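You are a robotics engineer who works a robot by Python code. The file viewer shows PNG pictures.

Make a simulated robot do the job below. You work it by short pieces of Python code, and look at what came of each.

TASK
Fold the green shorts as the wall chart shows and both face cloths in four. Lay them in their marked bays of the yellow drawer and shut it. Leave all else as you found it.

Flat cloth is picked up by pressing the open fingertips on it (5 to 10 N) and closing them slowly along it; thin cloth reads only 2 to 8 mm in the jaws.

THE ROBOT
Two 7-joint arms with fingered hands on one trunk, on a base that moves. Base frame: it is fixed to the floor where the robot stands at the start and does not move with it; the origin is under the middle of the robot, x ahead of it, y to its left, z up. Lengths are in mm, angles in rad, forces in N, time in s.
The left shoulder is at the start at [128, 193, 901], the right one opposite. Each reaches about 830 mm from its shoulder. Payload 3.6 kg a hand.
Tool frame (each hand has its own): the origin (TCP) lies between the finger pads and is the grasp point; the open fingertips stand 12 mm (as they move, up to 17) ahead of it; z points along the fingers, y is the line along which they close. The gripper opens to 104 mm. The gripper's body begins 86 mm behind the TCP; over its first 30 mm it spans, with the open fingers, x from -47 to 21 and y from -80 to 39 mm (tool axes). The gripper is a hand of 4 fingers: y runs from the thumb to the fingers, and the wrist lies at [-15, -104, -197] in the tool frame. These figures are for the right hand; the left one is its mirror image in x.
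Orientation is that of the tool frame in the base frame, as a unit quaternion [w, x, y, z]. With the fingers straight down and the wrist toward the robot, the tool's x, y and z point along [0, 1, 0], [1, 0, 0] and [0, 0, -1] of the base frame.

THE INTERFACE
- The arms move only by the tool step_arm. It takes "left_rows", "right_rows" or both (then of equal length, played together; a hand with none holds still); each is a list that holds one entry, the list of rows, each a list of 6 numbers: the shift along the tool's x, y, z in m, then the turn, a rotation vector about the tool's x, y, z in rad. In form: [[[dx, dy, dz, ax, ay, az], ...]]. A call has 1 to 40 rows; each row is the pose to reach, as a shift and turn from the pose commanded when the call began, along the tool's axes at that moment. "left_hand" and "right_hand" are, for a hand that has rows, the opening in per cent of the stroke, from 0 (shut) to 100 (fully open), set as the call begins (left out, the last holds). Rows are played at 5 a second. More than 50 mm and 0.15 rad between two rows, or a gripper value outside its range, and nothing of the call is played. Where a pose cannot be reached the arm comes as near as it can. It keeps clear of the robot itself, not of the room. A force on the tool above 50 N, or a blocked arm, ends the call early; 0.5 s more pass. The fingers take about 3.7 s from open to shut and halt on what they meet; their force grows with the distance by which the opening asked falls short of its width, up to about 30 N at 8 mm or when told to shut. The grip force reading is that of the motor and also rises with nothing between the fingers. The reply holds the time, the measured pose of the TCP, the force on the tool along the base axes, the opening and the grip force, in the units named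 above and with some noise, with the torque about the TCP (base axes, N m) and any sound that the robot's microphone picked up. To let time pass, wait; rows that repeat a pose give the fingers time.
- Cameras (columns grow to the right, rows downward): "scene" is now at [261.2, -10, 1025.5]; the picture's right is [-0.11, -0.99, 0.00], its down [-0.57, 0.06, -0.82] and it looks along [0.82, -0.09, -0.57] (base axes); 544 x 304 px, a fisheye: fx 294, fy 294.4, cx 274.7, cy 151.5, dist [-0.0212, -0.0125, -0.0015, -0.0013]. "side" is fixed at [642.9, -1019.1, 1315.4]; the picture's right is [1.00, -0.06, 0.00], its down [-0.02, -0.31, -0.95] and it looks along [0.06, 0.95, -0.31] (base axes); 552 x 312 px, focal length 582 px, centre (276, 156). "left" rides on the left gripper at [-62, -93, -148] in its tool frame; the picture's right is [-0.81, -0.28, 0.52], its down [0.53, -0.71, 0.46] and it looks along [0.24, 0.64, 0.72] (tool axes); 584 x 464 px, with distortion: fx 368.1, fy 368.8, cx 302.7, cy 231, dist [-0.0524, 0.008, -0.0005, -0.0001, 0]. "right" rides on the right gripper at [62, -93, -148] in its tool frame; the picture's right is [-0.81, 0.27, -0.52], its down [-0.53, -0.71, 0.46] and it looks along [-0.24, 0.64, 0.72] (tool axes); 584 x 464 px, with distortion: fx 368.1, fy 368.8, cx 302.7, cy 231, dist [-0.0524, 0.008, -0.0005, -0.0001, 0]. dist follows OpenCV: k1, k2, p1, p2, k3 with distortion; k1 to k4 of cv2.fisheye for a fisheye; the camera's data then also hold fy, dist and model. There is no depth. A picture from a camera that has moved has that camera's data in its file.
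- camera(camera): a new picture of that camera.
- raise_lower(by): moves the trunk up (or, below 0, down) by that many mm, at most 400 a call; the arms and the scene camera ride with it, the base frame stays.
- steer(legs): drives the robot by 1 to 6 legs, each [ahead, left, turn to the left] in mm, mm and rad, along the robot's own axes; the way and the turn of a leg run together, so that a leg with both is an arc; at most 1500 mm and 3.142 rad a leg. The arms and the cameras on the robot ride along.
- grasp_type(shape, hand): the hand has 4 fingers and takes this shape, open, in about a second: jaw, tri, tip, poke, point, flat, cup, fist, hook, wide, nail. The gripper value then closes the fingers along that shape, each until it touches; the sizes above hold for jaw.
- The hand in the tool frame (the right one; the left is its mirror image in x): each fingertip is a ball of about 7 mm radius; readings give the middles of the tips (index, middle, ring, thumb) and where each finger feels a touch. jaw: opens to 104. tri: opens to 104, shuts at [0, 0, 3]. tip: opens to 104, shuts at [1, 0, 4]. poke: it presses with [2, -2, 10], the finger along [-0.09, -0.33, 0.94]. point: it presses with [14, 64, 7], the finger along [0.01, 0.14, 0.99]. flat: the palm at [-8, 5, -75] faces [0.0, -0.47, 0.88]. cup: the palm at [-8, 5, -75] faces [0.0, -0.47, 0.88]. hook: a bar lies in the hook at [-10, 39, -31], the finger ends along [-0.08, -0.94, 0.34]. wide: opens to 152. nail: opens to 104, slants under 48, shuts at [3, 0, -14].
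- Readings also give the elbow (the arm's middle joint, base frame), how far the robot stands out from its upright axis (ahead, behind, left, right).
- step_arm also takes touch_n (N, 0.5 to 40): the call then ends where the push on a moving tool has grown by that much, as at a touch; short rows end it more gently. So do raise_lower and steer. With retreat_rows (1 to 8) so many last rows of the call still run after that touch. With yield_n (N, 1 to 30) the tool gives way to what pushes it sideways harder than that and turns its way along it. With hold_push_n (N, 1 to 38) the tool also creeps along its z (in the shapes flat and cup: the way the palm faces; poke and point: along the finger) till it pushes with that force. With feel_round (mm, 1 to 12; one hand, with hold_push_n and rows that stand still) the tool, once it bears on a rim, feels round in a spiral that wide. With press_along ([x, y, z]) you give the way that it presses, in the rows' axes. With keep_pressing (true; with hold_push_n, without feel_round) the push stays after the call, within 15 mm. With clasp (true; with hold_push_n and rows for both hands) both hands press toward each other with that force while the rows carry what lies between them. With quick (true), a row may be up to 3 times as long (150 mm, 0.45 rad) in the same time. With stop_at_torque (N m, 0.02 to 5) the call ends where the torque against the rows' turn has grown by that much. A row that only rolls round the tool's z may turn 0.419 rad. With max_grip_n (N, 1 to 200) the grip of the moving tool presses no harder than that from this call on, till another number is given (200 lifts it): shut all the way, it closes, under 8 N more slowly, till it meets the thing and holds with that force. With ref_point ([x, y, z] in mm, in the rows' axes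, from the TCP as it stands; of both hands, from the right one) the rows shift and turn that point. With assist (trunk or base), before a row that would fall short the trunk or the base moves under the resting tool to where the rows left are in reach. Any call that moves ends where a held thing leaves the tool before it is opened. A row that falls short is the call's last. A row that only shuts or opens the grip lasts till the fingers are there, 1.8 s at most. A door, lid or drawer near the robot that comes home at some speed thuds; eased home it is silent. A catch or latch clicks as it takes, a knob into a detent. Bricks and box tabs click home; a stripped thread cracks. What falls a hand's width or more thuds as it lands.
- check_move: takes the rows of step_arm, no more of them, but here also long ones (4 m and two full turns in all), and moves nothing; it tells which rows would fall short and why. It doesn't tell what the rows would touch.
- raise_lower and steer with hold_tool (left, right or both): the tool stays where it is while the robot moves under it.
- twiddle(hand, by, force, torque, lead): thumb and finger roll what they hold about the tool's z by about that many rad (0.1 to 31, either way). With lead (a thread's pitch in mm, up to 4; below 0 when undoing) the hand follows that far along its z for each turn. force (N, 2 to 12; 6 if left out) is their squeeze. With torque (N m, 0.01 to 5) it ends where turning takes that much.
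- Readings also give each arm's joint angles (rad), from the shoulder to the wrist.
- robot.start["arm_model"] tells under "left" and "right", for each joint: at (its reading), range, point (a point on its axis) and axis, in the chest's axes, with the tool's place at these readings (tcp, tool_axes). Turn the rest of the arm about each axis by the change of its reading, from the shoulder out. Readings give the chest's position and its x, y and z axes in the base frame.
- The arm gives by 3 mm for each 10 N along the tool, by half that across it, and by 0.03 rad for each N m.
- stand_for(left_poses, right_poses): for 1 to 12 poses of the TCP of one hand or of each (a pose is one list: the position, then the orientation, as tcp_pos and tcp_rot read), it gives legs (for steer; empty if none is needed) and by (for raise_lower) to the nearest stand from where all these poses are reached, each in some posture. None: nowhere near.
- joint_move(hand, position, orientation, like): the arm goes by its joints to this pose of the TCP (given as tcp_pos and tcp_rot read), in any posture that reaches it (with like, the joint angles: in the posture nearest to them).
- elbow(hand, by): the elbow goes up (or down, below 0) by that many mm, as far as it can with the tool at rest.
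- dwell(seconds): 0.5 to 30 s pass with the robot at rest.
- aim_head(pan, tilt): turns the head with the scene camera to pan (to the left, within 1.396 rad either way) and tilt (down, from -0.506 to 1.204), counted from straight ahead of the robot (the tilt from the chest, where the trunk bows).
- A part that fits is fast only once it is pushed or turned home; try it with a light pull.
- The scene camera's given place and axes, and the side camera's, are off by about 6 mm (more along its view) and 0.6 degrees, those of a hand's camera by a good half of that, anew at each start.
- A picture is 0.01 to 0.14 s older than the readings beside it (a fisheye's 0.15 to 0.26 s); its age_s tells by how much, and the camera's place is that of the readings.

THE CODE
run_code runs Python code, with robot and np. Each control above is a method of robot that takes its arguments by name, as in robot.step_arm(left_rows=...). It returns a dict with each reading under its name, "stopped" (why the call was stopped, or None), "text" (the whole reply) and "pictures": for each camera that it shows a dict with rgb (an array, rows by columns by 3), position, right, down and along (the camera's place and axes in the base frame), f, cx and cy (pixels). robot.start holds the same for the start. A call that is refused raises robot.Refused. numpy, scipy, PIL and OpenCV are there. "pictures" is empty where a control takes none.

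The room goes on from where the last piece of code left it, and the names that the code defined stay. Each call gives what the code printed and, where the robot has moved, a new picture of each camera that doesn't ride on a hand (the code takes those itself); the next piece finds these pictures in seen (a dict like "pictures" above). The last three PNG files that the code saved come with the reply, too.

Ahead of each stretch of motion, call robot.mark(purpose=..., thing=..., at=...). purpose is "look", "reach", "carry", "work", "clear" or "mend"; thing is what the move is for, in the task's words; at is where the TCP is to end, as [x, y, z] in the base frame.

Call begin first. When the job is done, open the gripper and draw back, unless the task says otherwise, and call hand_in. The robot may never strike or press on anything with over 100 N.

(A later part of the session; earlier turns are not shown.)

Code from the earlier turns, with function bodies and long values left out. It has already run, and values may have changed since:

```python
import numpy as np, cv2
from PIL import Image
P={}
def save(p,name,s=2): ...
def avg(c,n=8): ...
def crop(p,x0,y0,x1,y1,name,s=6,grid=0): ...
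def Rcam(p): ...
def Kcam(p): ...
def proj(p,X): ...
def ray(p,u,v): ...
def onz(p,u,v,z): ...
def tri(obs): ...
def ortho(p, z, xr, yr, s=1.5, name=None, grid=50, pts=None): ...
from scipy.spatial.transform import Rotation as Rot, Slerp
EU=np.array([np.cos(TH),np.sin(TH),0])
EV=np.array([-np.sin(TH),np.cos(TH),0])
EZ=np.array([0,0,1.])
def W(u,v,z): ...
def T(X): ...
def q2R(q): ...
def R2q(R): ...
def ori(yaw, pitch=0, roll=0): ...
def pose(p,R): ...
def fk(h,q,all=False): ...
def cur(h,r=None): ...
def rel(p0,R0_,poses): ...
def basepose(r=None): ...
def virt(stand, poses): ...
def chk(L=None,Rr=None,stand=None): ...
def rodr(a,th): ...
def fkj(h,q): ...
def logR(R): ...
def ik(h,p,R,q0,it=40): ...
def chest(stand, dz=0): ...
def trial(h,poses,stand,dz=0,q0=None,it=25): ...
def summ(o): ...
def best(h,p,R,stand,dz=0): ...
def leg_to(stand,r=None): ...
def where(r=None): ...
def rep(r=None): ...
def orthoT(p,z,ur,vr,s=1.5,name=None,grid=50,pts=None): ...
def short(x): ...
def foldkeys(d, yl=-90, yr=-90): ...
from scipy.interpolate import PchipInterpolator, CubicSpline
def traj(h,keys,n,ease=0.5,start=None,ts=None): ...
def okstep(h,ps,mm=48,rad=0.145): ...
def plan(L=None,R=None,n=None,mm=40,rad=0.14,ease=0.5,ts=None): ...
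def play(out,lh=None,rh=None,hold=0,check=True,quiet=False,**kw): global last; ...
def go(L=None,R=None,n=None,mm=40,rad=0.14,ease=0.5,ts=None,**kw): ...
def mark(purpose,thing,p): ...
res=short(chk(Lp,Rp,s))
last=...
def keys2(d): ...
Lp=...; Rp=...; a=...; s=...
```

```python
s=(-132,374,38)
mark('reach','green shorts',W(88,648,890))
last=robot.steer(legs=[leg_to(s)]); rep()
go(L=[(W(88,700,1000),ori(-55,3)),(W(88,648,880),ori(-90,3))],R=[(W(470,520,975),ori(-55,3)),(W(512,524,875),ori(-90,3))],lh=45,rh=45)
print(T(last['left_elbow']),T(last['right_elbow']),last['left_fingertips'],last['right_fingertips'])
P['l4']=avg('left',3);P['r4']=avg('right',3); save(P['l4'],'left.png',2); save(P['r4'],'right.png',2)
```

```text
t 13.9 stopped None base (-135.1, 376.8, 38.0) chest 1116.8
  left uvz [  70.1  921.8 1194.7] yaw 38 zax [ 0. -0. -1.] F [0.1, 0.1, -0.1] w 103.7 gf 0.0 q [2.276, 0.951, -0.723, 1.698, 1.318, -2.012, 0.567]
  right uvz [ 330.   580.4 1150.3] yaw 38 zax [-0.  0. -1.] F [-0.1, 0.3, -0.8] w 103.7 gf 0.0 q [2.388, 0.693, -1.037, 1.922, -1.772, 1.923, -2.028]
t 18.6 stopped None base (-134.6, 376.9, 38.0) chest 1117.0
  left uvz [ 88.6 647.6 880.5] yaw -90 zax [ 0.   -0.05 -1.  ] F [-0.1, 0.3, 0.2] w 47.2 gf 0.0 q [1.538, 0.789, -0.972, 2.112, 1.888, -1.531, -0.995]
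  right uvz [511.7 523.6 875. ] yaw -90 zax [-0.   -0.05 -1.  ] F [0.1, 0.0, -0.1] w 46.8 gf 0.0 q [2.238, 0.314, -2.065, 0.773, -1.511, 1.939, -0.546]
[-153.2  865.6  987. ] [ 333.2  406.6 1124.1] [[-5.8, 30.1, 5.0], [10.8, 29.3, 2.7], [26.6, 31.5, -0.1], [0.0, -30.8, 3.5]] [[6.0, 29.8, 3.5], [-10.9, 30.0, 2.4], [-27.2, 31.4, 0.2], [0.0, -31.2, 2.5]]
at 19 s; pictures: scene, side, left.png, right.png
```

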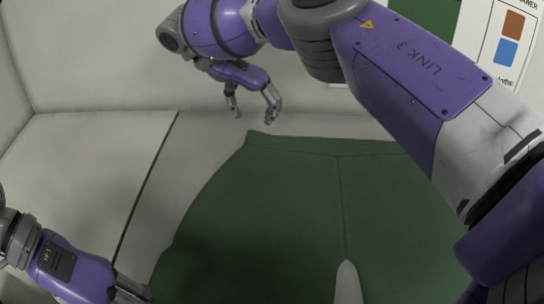

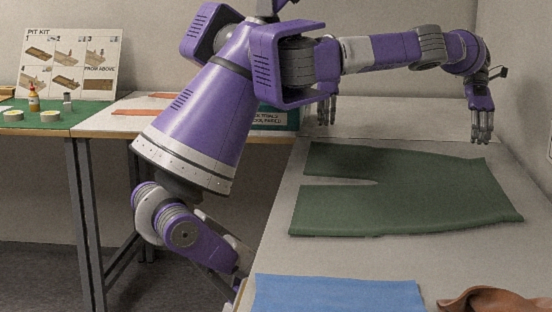

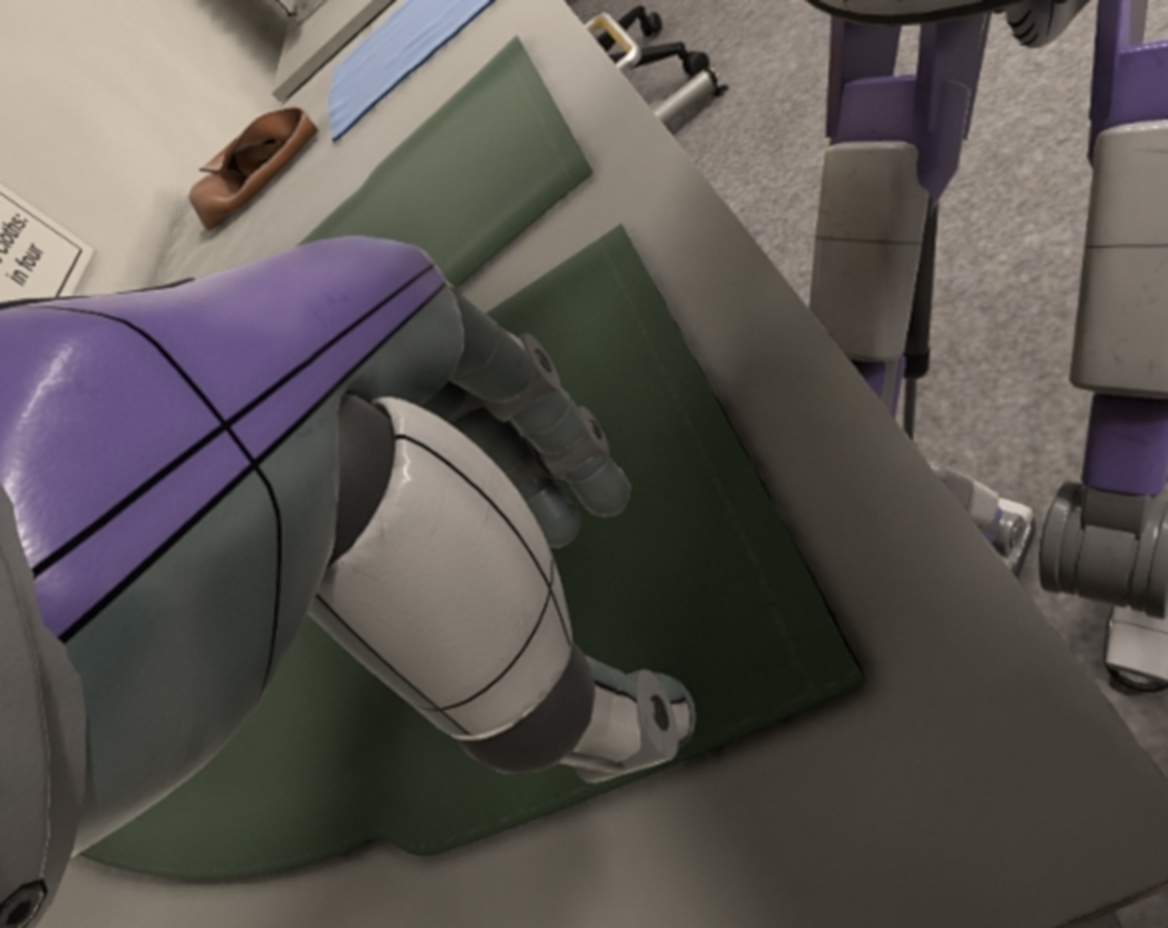

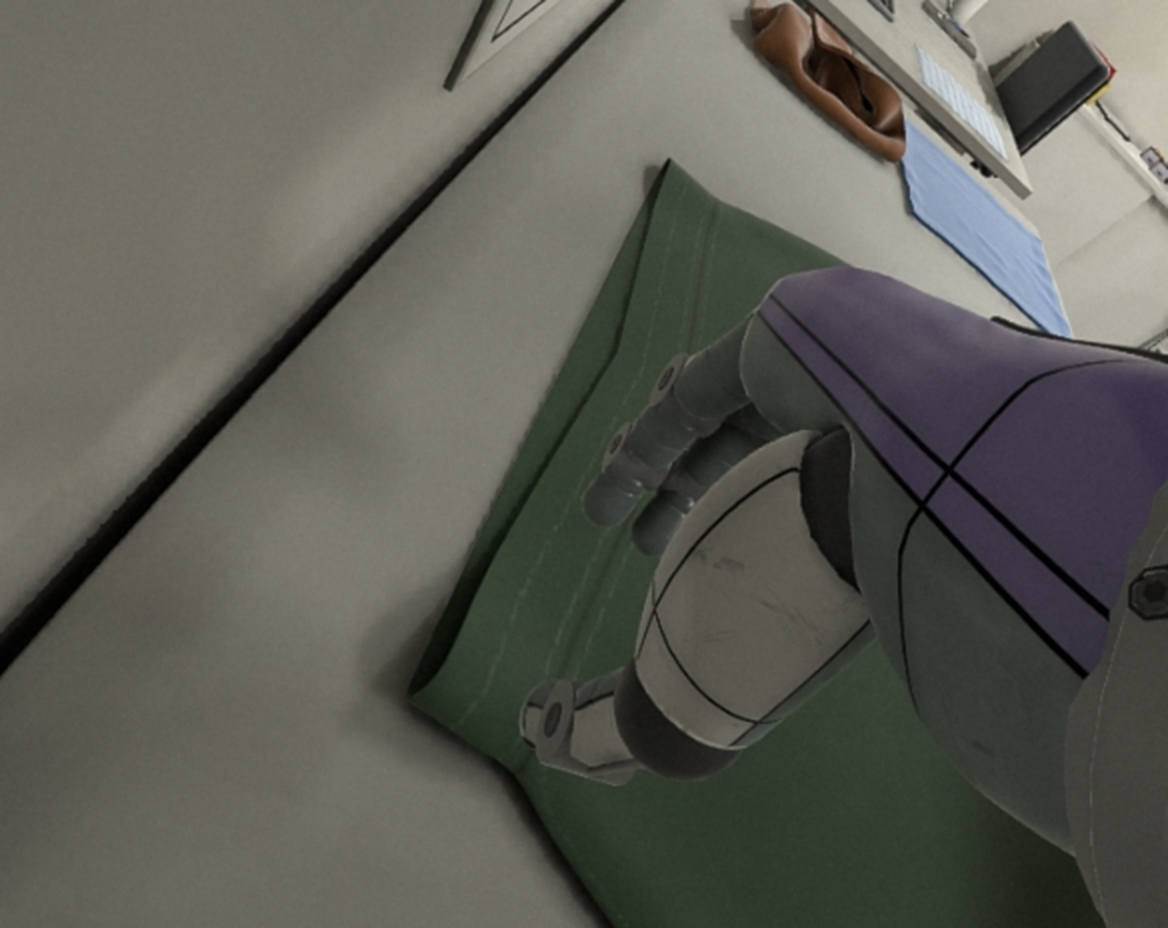

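```python
def tips(h,r=None):
    r=r or last; p,R=cur(h,r); return T(np.array(r[h+'_fingertips'])@R.T+p)
print(tips('left'),tips('right'))
a=orthoT(P['l4'],810,(0,250),(520,760),3,None,25,tips('left'))
b=orthoT(P['r4'],812,(400,650),(400,640),3,None,25,tips('right'))
Image.fromarray(np.clip(np.hstack([a,b])*1.4,0,255).astype(np.uint8)).save('o1.png')
print('hem corner',[T(tri([(P['l4'],863/2,680/2),(P['s3'],413/3,712/3),(P['r3'],82/2,650/2)])[0])],tri([(P['l4'],863/2,680/2),(P['s3'],413/3,712/3),(P['r3'],82/2,650/2)])[1])
x=tri([(P['r4'],410/2,695/2),(P['s3'],735/3,254/3),(P['side'],1453/3,473/3)]); print('waist corner',T(x[0]),x[1])
x=tri([(P['l4'],623/2,225/2),(P['s3'],907/3,768/3)]); print('hem inner L',T(x[0]),x[1])
x=tri([(P['l4'],592/2,172/2),(P['s3'],1035/3,770/3)]); print('hem inner R',T(x[0]),x[1])
x=tri([(P['r4'],668/2,158/2),(P['s3'],1152/3,280/3),(P['side'],1572/3,660/3)]); print('waist R',T(x[0]),x[1])
d=avg('side',3); crop(d,100,130,330,312,'side.png',5)
```

```text
[[ 82.9 617.3 877.1]
 [ 99.4 618.2 879.4]
 [115.3 616.2 882.3]
 [ 88.5 678.2 875.3]] [[517.7 493.6 873.1]
 [500.8 493.5 874.3]
 [484.5 492.2 876.6]
 [511.7 554.6 870.8]]
hem corner [array([ 54.8, 664.9, 811.1])] [4.7, 4.9, 0.5]
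waist corner [536.7 542.6 822.3] [3.9, 3.2, 1.5]
hem inner L [ 52.6 386.3 807.6] [4.9, 4.9]
hem inner R [ 52.5 318.7 809. ] [4.2, 4.2]
waist R [535.3 154.7 814.3] [6.3, 5.0, 2.3]
at 19 s; pictures: o1.png, side.png
```

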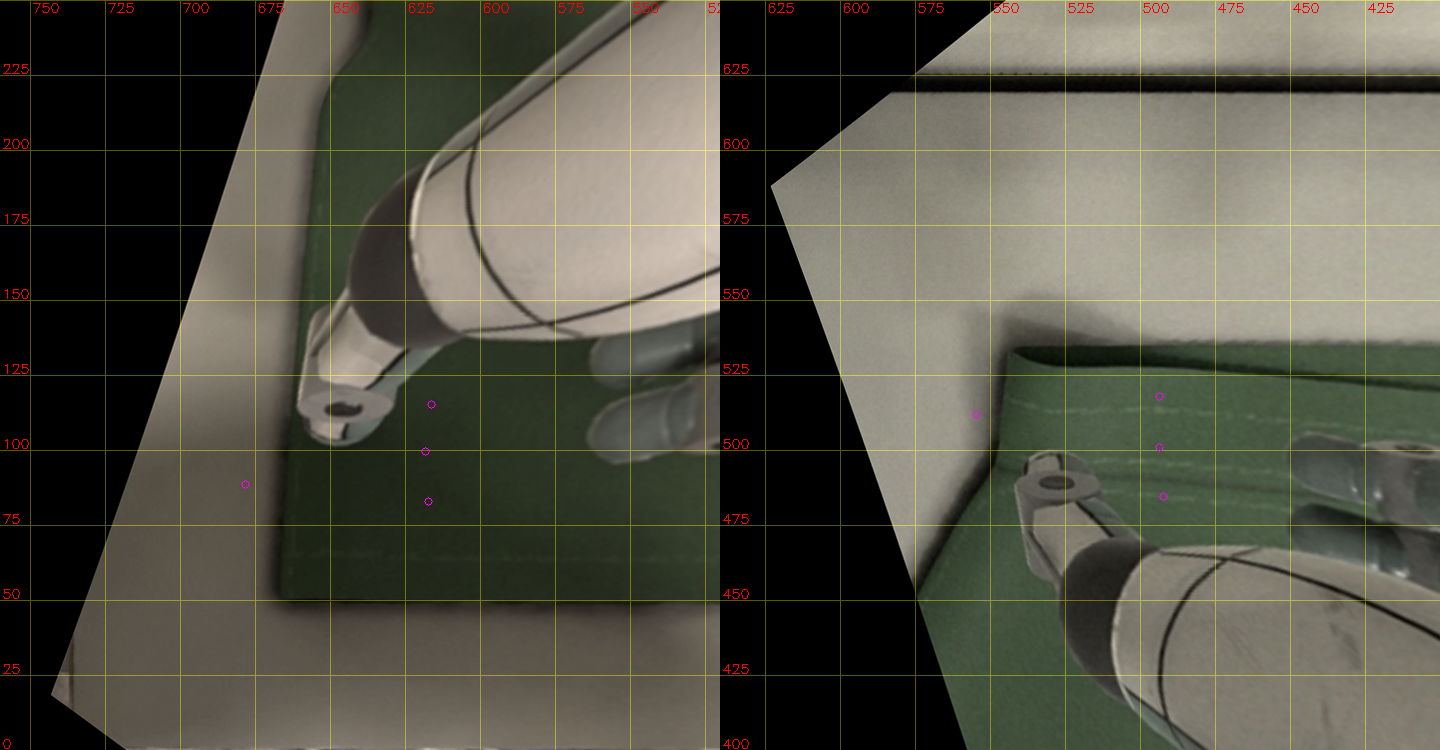

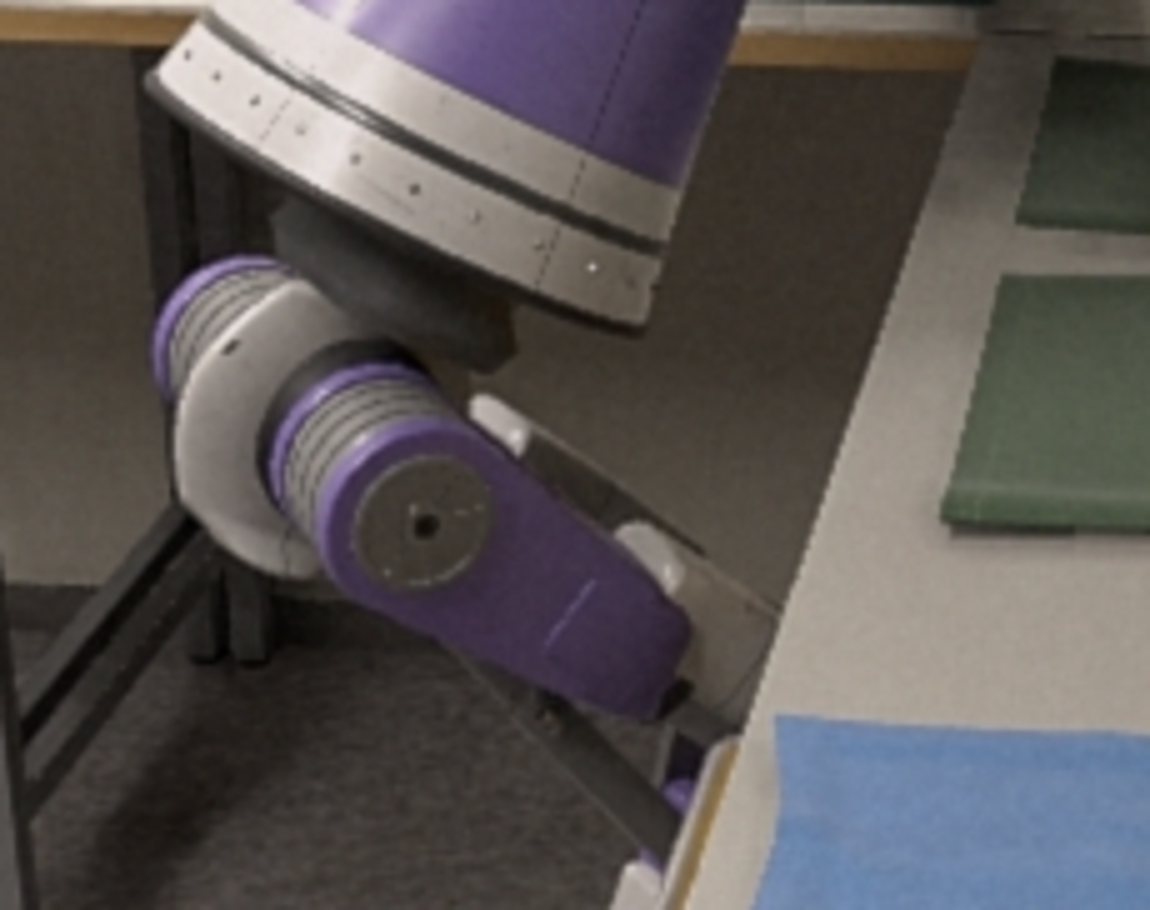

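```python
mark('reach','green shorts',W(80,645,816))
go(L=[(W(80,645,828),ori(-90,3))],R=[(W(514,525,828),ori(-90,3))],n=4)
def still(hands,n,**kw):
    global last
    last=robot.step_arm(**{h+'_rows':[[[0,0,0,0,0,0]]*n] for h in hands},**kw); rep(); return last
still(['left','right'],7,hold_push_n=7)
print(last['text'])
print(tips('left'),tips('right'))
def hands_pic(name='hands.png',box=(170,190,450,440),s=2.6,g=1.4):
    ims=[]
    for h in ('left','right'):
        p=avg(h,2); P[h[0]]=p
        im=Image.fromarray(np.clip(p['rgb']*g,0,255).astype(np.uint8)).crop(box); ims.append(np.array(im.resize((int(im.width*s),int(im.height*s)),Image.BICUBIC)))
    Image.fromarray(np.hstack(ims)).save(name)
hands_pic()
```

```text
t 19.8 stopped None base (-134.6, 376.9, 38.0) chest 1116.2
  left uvz [ 79.5 645.1 827.3] yaw -90 zax [ 0.   -0.05 -1.  ] F [-0.2, 0.0, 0.1] w 47.2 gf 0.1 q [1.442, 0.822, -1.042, 2.108, 1.794, -1.457, -1.091]
  right uvz [514.4 526.2 828.3] yaw -90 zax [ 0.   -0.05 -1.  ] F [0.1, 0.1, 0.0] w 46.8 gf 0.0 q [2.143, 0.271, -2.075, 0.681, -1.534, 1.868, -0.559]
t 21.7 stopped None base (-134.6, 376.9, 38.0) chest 1116.3
  left uvz [ 79.6 644.  813.2] yaw -90 zax [ 0.   -0.05 -1.  ] F [-0.4, 0.5, 7.1] w 47.5 gf 0.0 q [1.417, 0.815, -1.056, 2.094, 1.759, -1.443, -1.112]
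  right uvz [515.  524.7 813.3] yaw -90 zax [ 0.01 -0.05 -1.  ] F [-0.7, -0.2, 8.9] w 45.9 gf 0.1 q [2.112, 0.264, -2.075, 0.654, -1.541, 1.84, -0.562]
  left_touch : [None, None, None, [-4.6, -35.0, 10.8]]
  right_touch : [None, None, None, [3.6, -34.4, 12.2]]
time: 21.7
left_tcp_pos: [859.2, 619.2, 813.2]
left_tcp_rot: [0.024, 0.995, -0.092, -0.001]
left_ft_force: [-0.4, 0.5, 7.1]
left_mean force: [-0.18, 0.09, 1.65]
left_ft_torque: [0.23, -0.02, 0.0]
left_grip_width: 47.5
left_finger_force: 0.0
left_shape: jaw
left_fingertips: [[-5.8, 30.1, 5.0], [10.8, 29.3, 2.7], [26.6, 31.5, -0.1], [0.0, -30.8, 3.5]]
left_touch: [-, -, -, [-4.6, -35.0, 10.8]]
left_joint angles: [1.417, 0.815, -1.056, 2.094, 1.759, -1.443, -1.112]
left_elbow: [649.0, 874.0, 964.0]
right_tcp_pos: [1266.0, 423.4, 813.3]
right_tcp_rot: [0.025, 0.996, -0.09, 0.002]
right_ft_force: [-0.7, -0.2, 8.9]
right_mean force: [-0.1, 0.13, 2.02]
right_ft_torque: [0.19, -0.05, 0.0]
right_grip_width: 45.9
right_finger_force: 0.1
right_shape: jaw
right_fingertips: [[6.0, 29.8, 3.5], [-10.5, 29.1, 3.7], [-27.2, 31.4, 0.2], [-0.2, -29.9, 3.1]]
right_touch: [-, -, -, [3.6, -34.4, 12.2]]
right_joint angles: [2.112, 0.264, -2.075, 0.654, -1.541, 1.84, -0.562]
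right_elbow: [1062.0, 355.0, 1084.0]
left joints allow a turn about the tool's z of: [2.793, -1.047]
right joints allow a turn about the tool's z of: [0.175, -2.443]
trunk travel left (down, up): [-338.0, 198.0]
robot x, y, heading: [600.4, 395.0, 0.483]
stands out: [740.0, 280.0, 480.0, 340.0]
chest position: [657.4, 424.2, 1116.3]
chest axes: [[0.7478, 0.3946, -0.5339], [-0.4668, 0.8844, -0.0002], [0.4721, 0.2494, 0.8455]]
head pan, tilt: [-0.602, 0.75]
[[ 73.7 613.8 809.6]
 [ 90.3 614.6 811.9]
 [106.1 612.5 814.9]
 [ 79.7 674.6 808.2]] [[521.  494.7 811.3]
 [504.5 495.4 811. ]
 [487.8 493.3 814.4]
 [514.8 554.4 808.7]]
at 22 s; pictures: scene, side, hands.png
```

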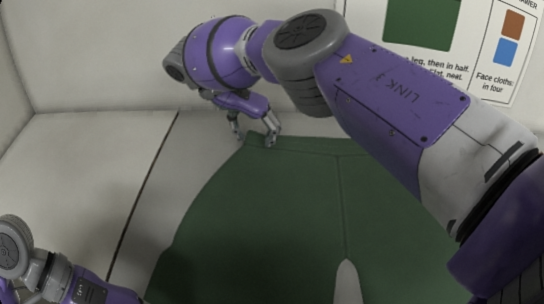

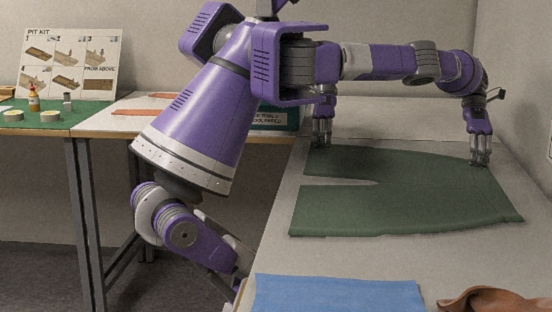

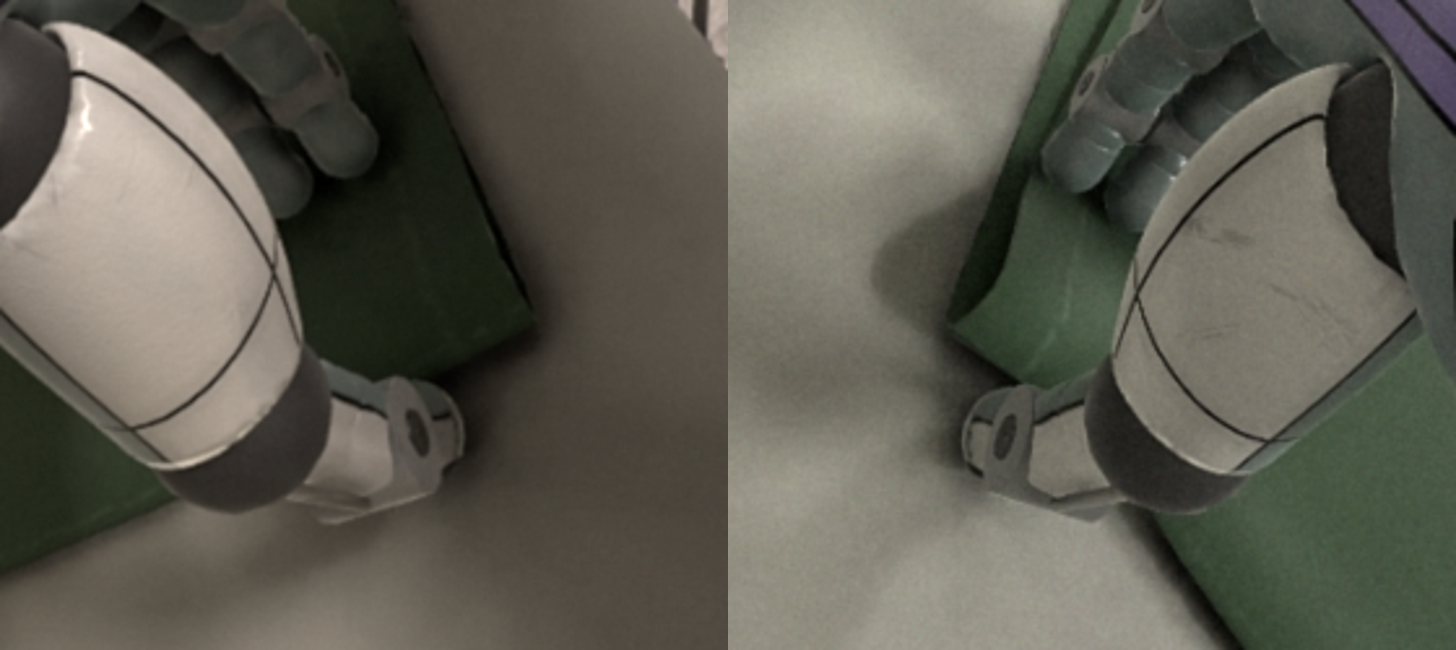

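```python
ZT=800.
def delta(h,ds,Rs=None):
    p,R=cur(h); return [(p+d[0]*EU+d[1]*EV+d[2]*EZ,R if Rs is None else Rs[i]) for i,d in enumerate(ds)]
mark('work','green shorts',W(80,622,813))
play({h:delta(h,[(0,0,0)]*3,[ori(-90,1.5),ori(-90,0.5),ori(-90,0.5)]) for h in ('left','right')},check=False,hold_push_n=7)
print(last['left_ft_torque'],last['right_ft_torque'])
ds=[(0,-min(21,2.7*(i+1)),0) for i in range(11)]
play({h:delta(h,ds) for h in ('left','right')},check=False,hold_push_n=7,lh=0,rh=0)
print(tips('left'),tips('right'))
hands_pic()
```

```text
t 22.8 stopped None base (-134.6, 376.9, 38.0) chest 1116.3
  left uvz [ 79.8 644.  813.2] yaw -90 zax [-0.   -0.01 -1.  ] F [-1.0, -0.4, 4.9] w 46.6 gf 0.0 q [1.429, 0.808, -1.066, 2.112, 1.728, -1.452, -1.073]
  right uvz [514.8 524.1 813.1] yaw -90 zax [-0.   -0.01 -1.  ] F [0.9, 0.3, 9.4] w 47.1 gf 0.1 q [2.124, 0.304, -2.058, 0.709, -1.529, 1.819, -0.546]
[-0.16, 0.0, -0.03] [-0.33, 0.06, 0.05]
t 25.5 stopped None base (-134.6, 376.9, 38.0) chest 1116.2
  left uvz [ 80.3 622.4 813.3] yaw -90 zax [ 0.   -0.02 -1.  ] F [1.3, -0.8, 7.2] w 0.0 gf 30.2 q [1.422, 0.775, -1.082, 2.154, 1.691, -1.431, -1.007]
  right uvz [514.  503.2 813.8] yaw -90 zax [-0.   -0.01 -1.  ] F [-0.7, 1.1, 5.2] w 0.0 gf 30.1 q [2.155, 0.398, -2.061, 0.862, -1.534, 1.81, -0.487]
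[[ 74.  615.7 809.8]
 [ 90.9 615.9 809.2]
 [107.7 619.1 812.4]
 [ 80.8 629.4 808.8]] [[520.9 497.6 811. ]
 [502.8 497.1 809.9]
 [485.9 502.4 813.9]
 [513.1 512.7 809.7]]
at 25 s; pictures: scene, side, hands.png
```

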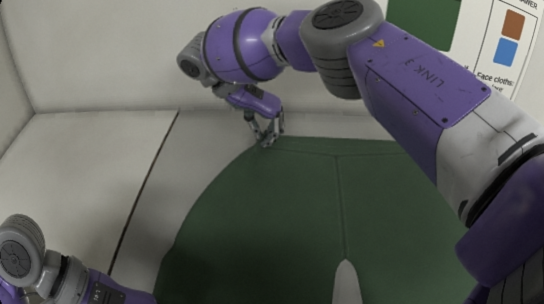

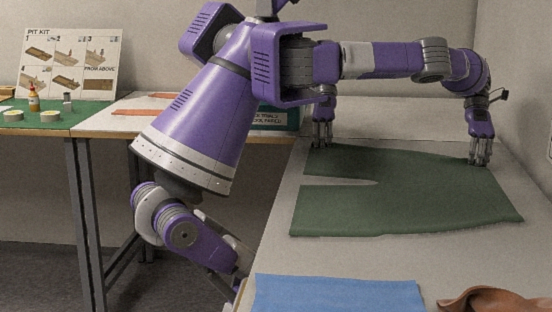

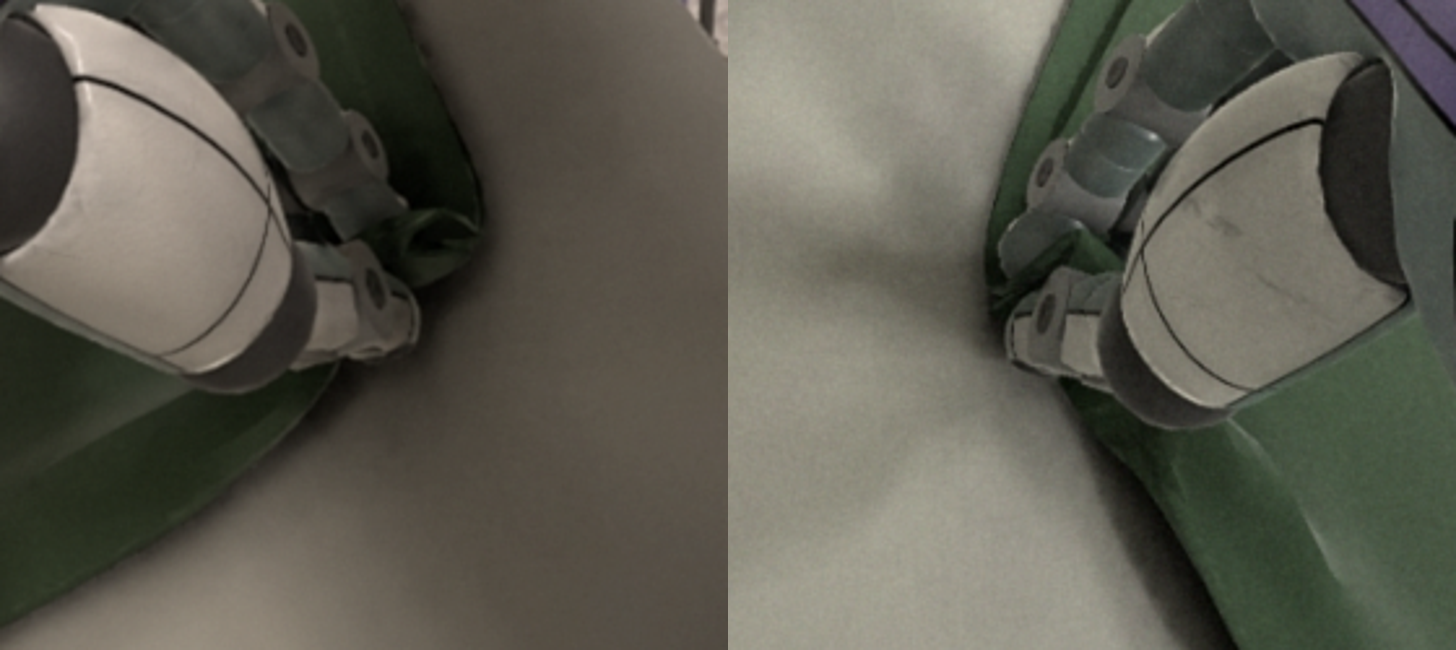

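```python
mark('work','green shorts',W(80,490,970))
go(L=[(W(80,605,850),ori(-90)),(W(80,555,920),ori(-90)),(W(80,490,970),ori(-90))],R=[(W(514,499,835),ori(-90)),(W(514,487,862),ori(-90)),(W(514,470,882),ori(-90))],n=10,ts=[0,0.22,0.62,1])
hands_pic(box=(100,100,584,464),s=1.6)
d=avg('side',3); crop(d,230,60,552,260,'side.png',4)
```

```text
t 27.9 stopped None base (-134.6, 376.9, 38.0) chest 1116.2
  left uvz [ 80.3 489.8 966.8] yaw -90 zax [-0.    0.01 -1.  ] F [0.7, 0.1, -0.8] w 0.0 gf 29.9 q [1.799, 0.337, -1.031, 2.33, 1.812, -1.48, -0.271]
  right uvz [514.5 470.  878.4] yaw -90 zax [-0. -0. -1.] F [-1.0, 0.1, -0.5] w 0.0 gf 29.9 q [2.313, 0.56, -2.046, 1.1, -1.527, 1.899, -0.452]
at 28 s; pictures: scene, side, hands.png, side.png
```

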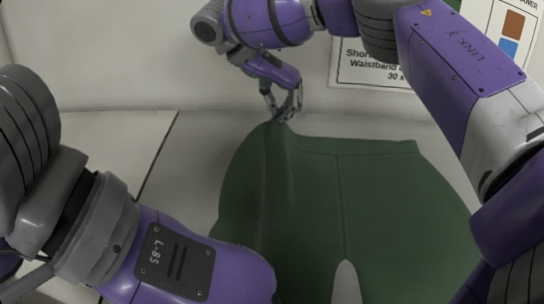

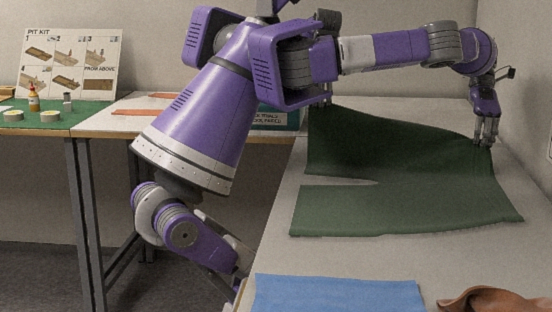

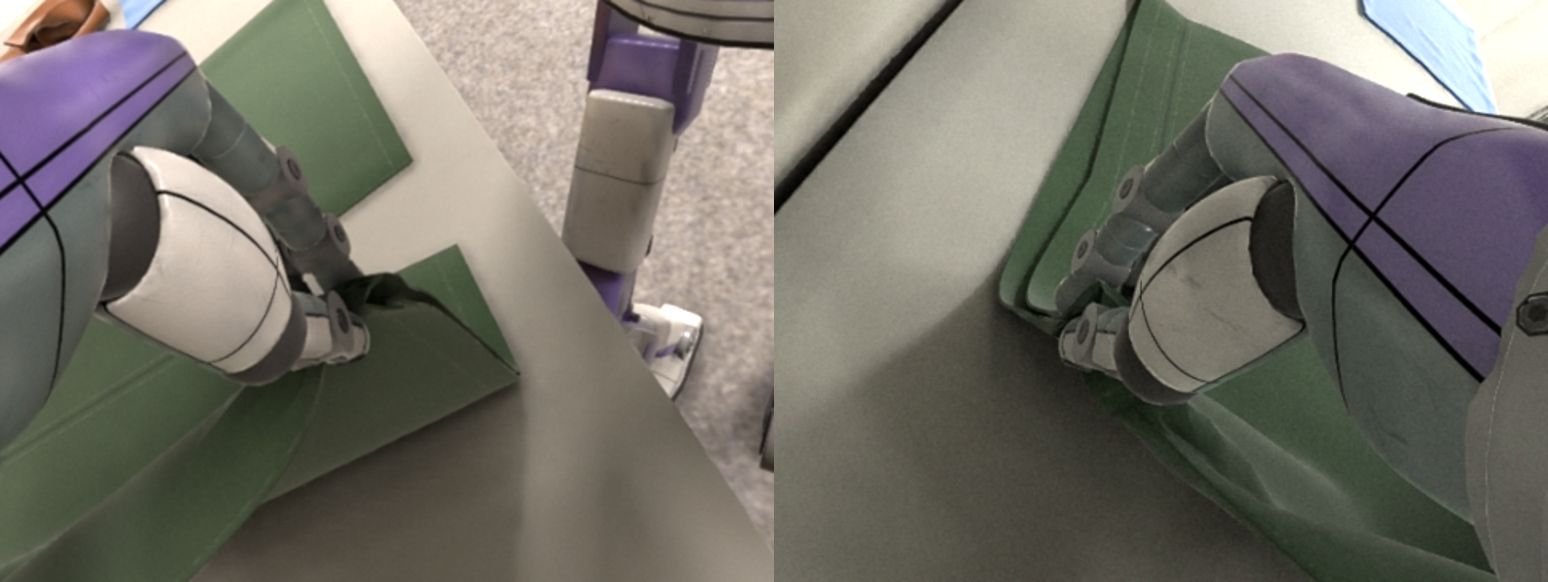

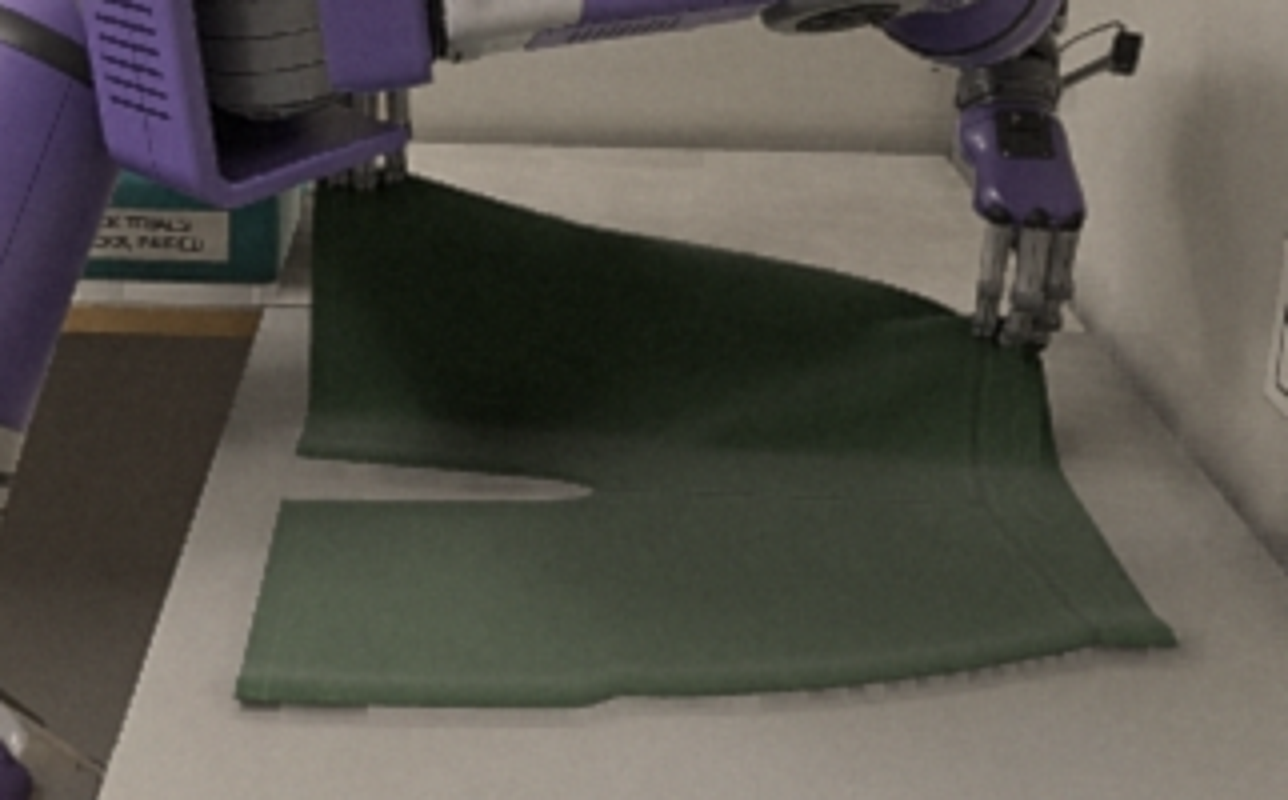

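```python
w=where()
mark('work','green shorts',W(80,245,967))
last=robot.steer(legs=[leg_to((w[0]-2,w[1]-245,w[2]))]); rep()
hands_pic(box=(0,0,584,464),s=1.3)
d=avg('side',3); crop(d,230,60,552,260,'side.png',4)
a=orthoT(P['l'],803,(0,300),(-30,270),2.5,None,25,tips('left'))
b=orthoT(P['r'],806,(320,620),(40,340),2.5,None,25,tips('right'))
Image.fromarray(np.clip(np.hstack([a,b])*1.3,0,255).astype(np.uint8)).save('o1.png')
```

```text
t 30.8 stopped None base (-135.0, 131.7, 38.3) chest 1116.2
  left uvz [ 78.8 245.1 966.6] yaw -90 zax [-0.    0.01 -1.  ] F [0.6, -0.6, -0.6] w 0.0 gf 29.8 q [1.798, 0.339, -1.03, 2.332, 1.812, -1.48, -0.272]
  right uvz [513.  224.6 878.3] yaw -90 zax [-0.01 -0.   -1.  ] F [-0.7, 0.3, -0.3] w 0.0 gf 30.2 q [2.311, 0.559, -2.046, 1.098, -1.527, 1.899, -0.452]
at 31 s; pictures: scene, side, hands.png, side.png, o1.png
```

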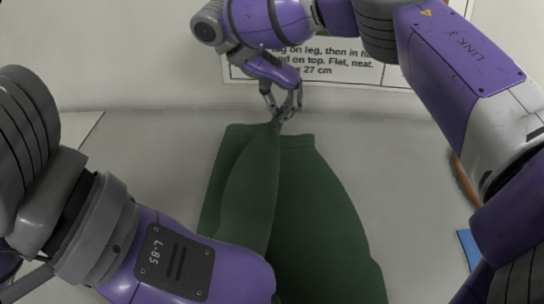

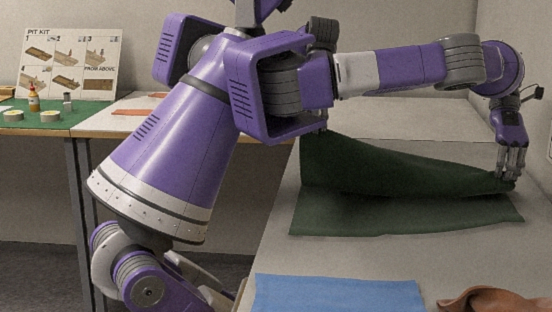

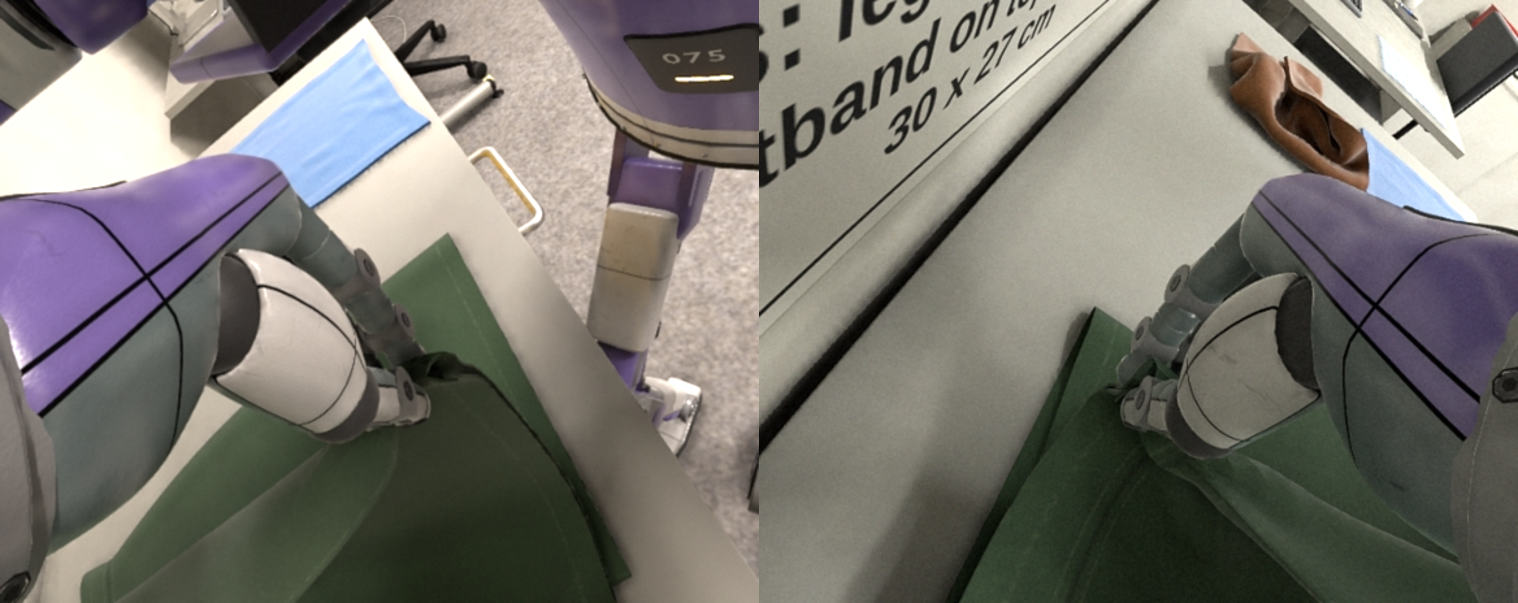

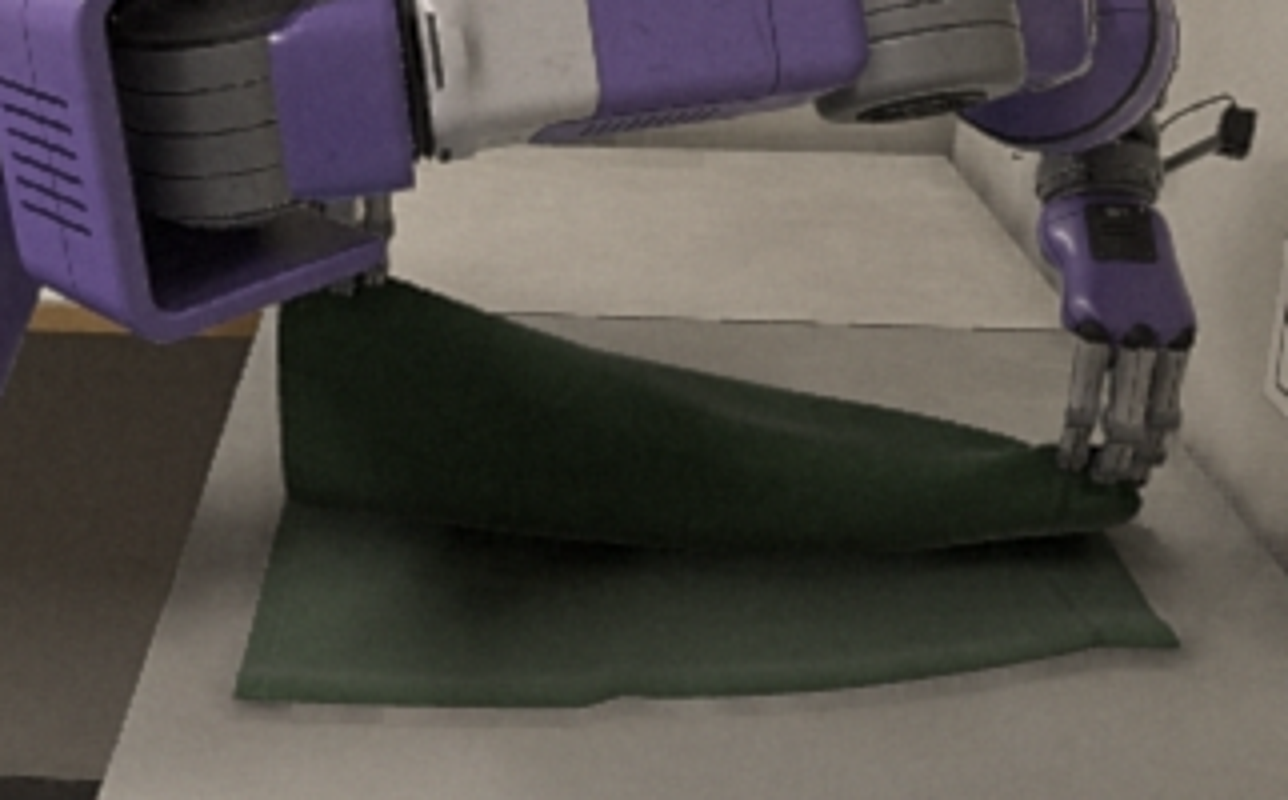

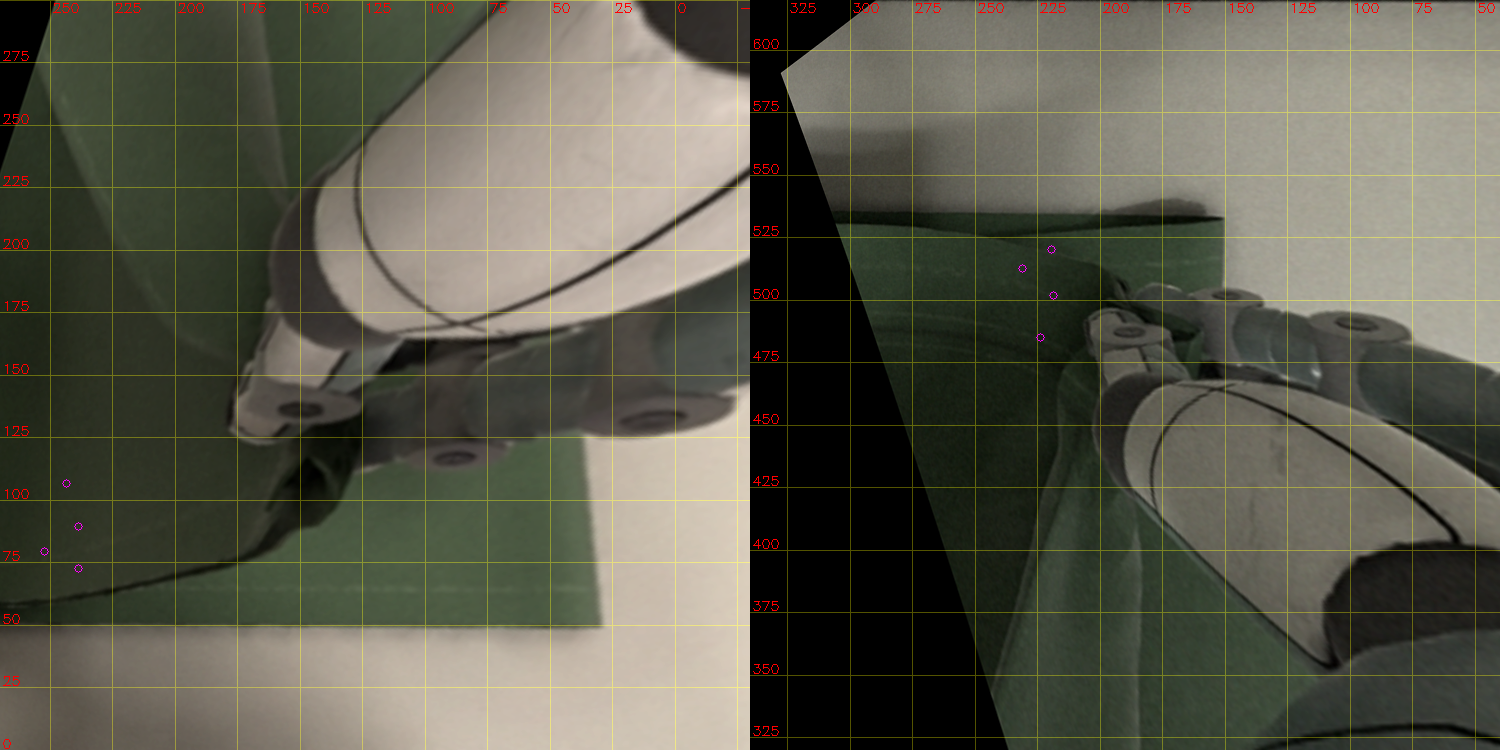

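```python
mark('work','green shorts',W(78,75,823))
go(L=[(W(78,170,925),ori(-90)),(W(78,100,860),ori(-90)),(W(78,75,823),ori(-90))],R=[(W(513,212,862),ori(-90)),(W(513,199,840),ori(-90)),(W(513,194,824),ori(-90))],n=11,ts=[0,0.38,0.8,1])
hands_pic(box=(0,0,584,464),s=1.3)
d=avg('side',3); crop(d,230,100,552,260,'side.png',4)
```

```text
t 33.5 stopped None base (-135.0, 131.5, 38.3) chest 1115.9
  left uvz [ 78.1  74.6 823.4] yaw -90 zax [ 0.01  0.   -1.  ] F [2.0, 1.0, 2.4] w 0.0 gf 30.2 q [1.609, -0.077, -1.604, 2.168, 1.157, -1.22, -0.049]
  right uvz [512.7 194.1 824.1] yaw -90 zax [ 0. -0. -1.] F [-1.6, -0.3, 0.8] w 0.0 gf 29.8 q [2.238, 0.641, -2.07, 1.187, -1.58, 1.796, -0.405]
at 33 s; pictures: scene, side, hands.png, side.png
```

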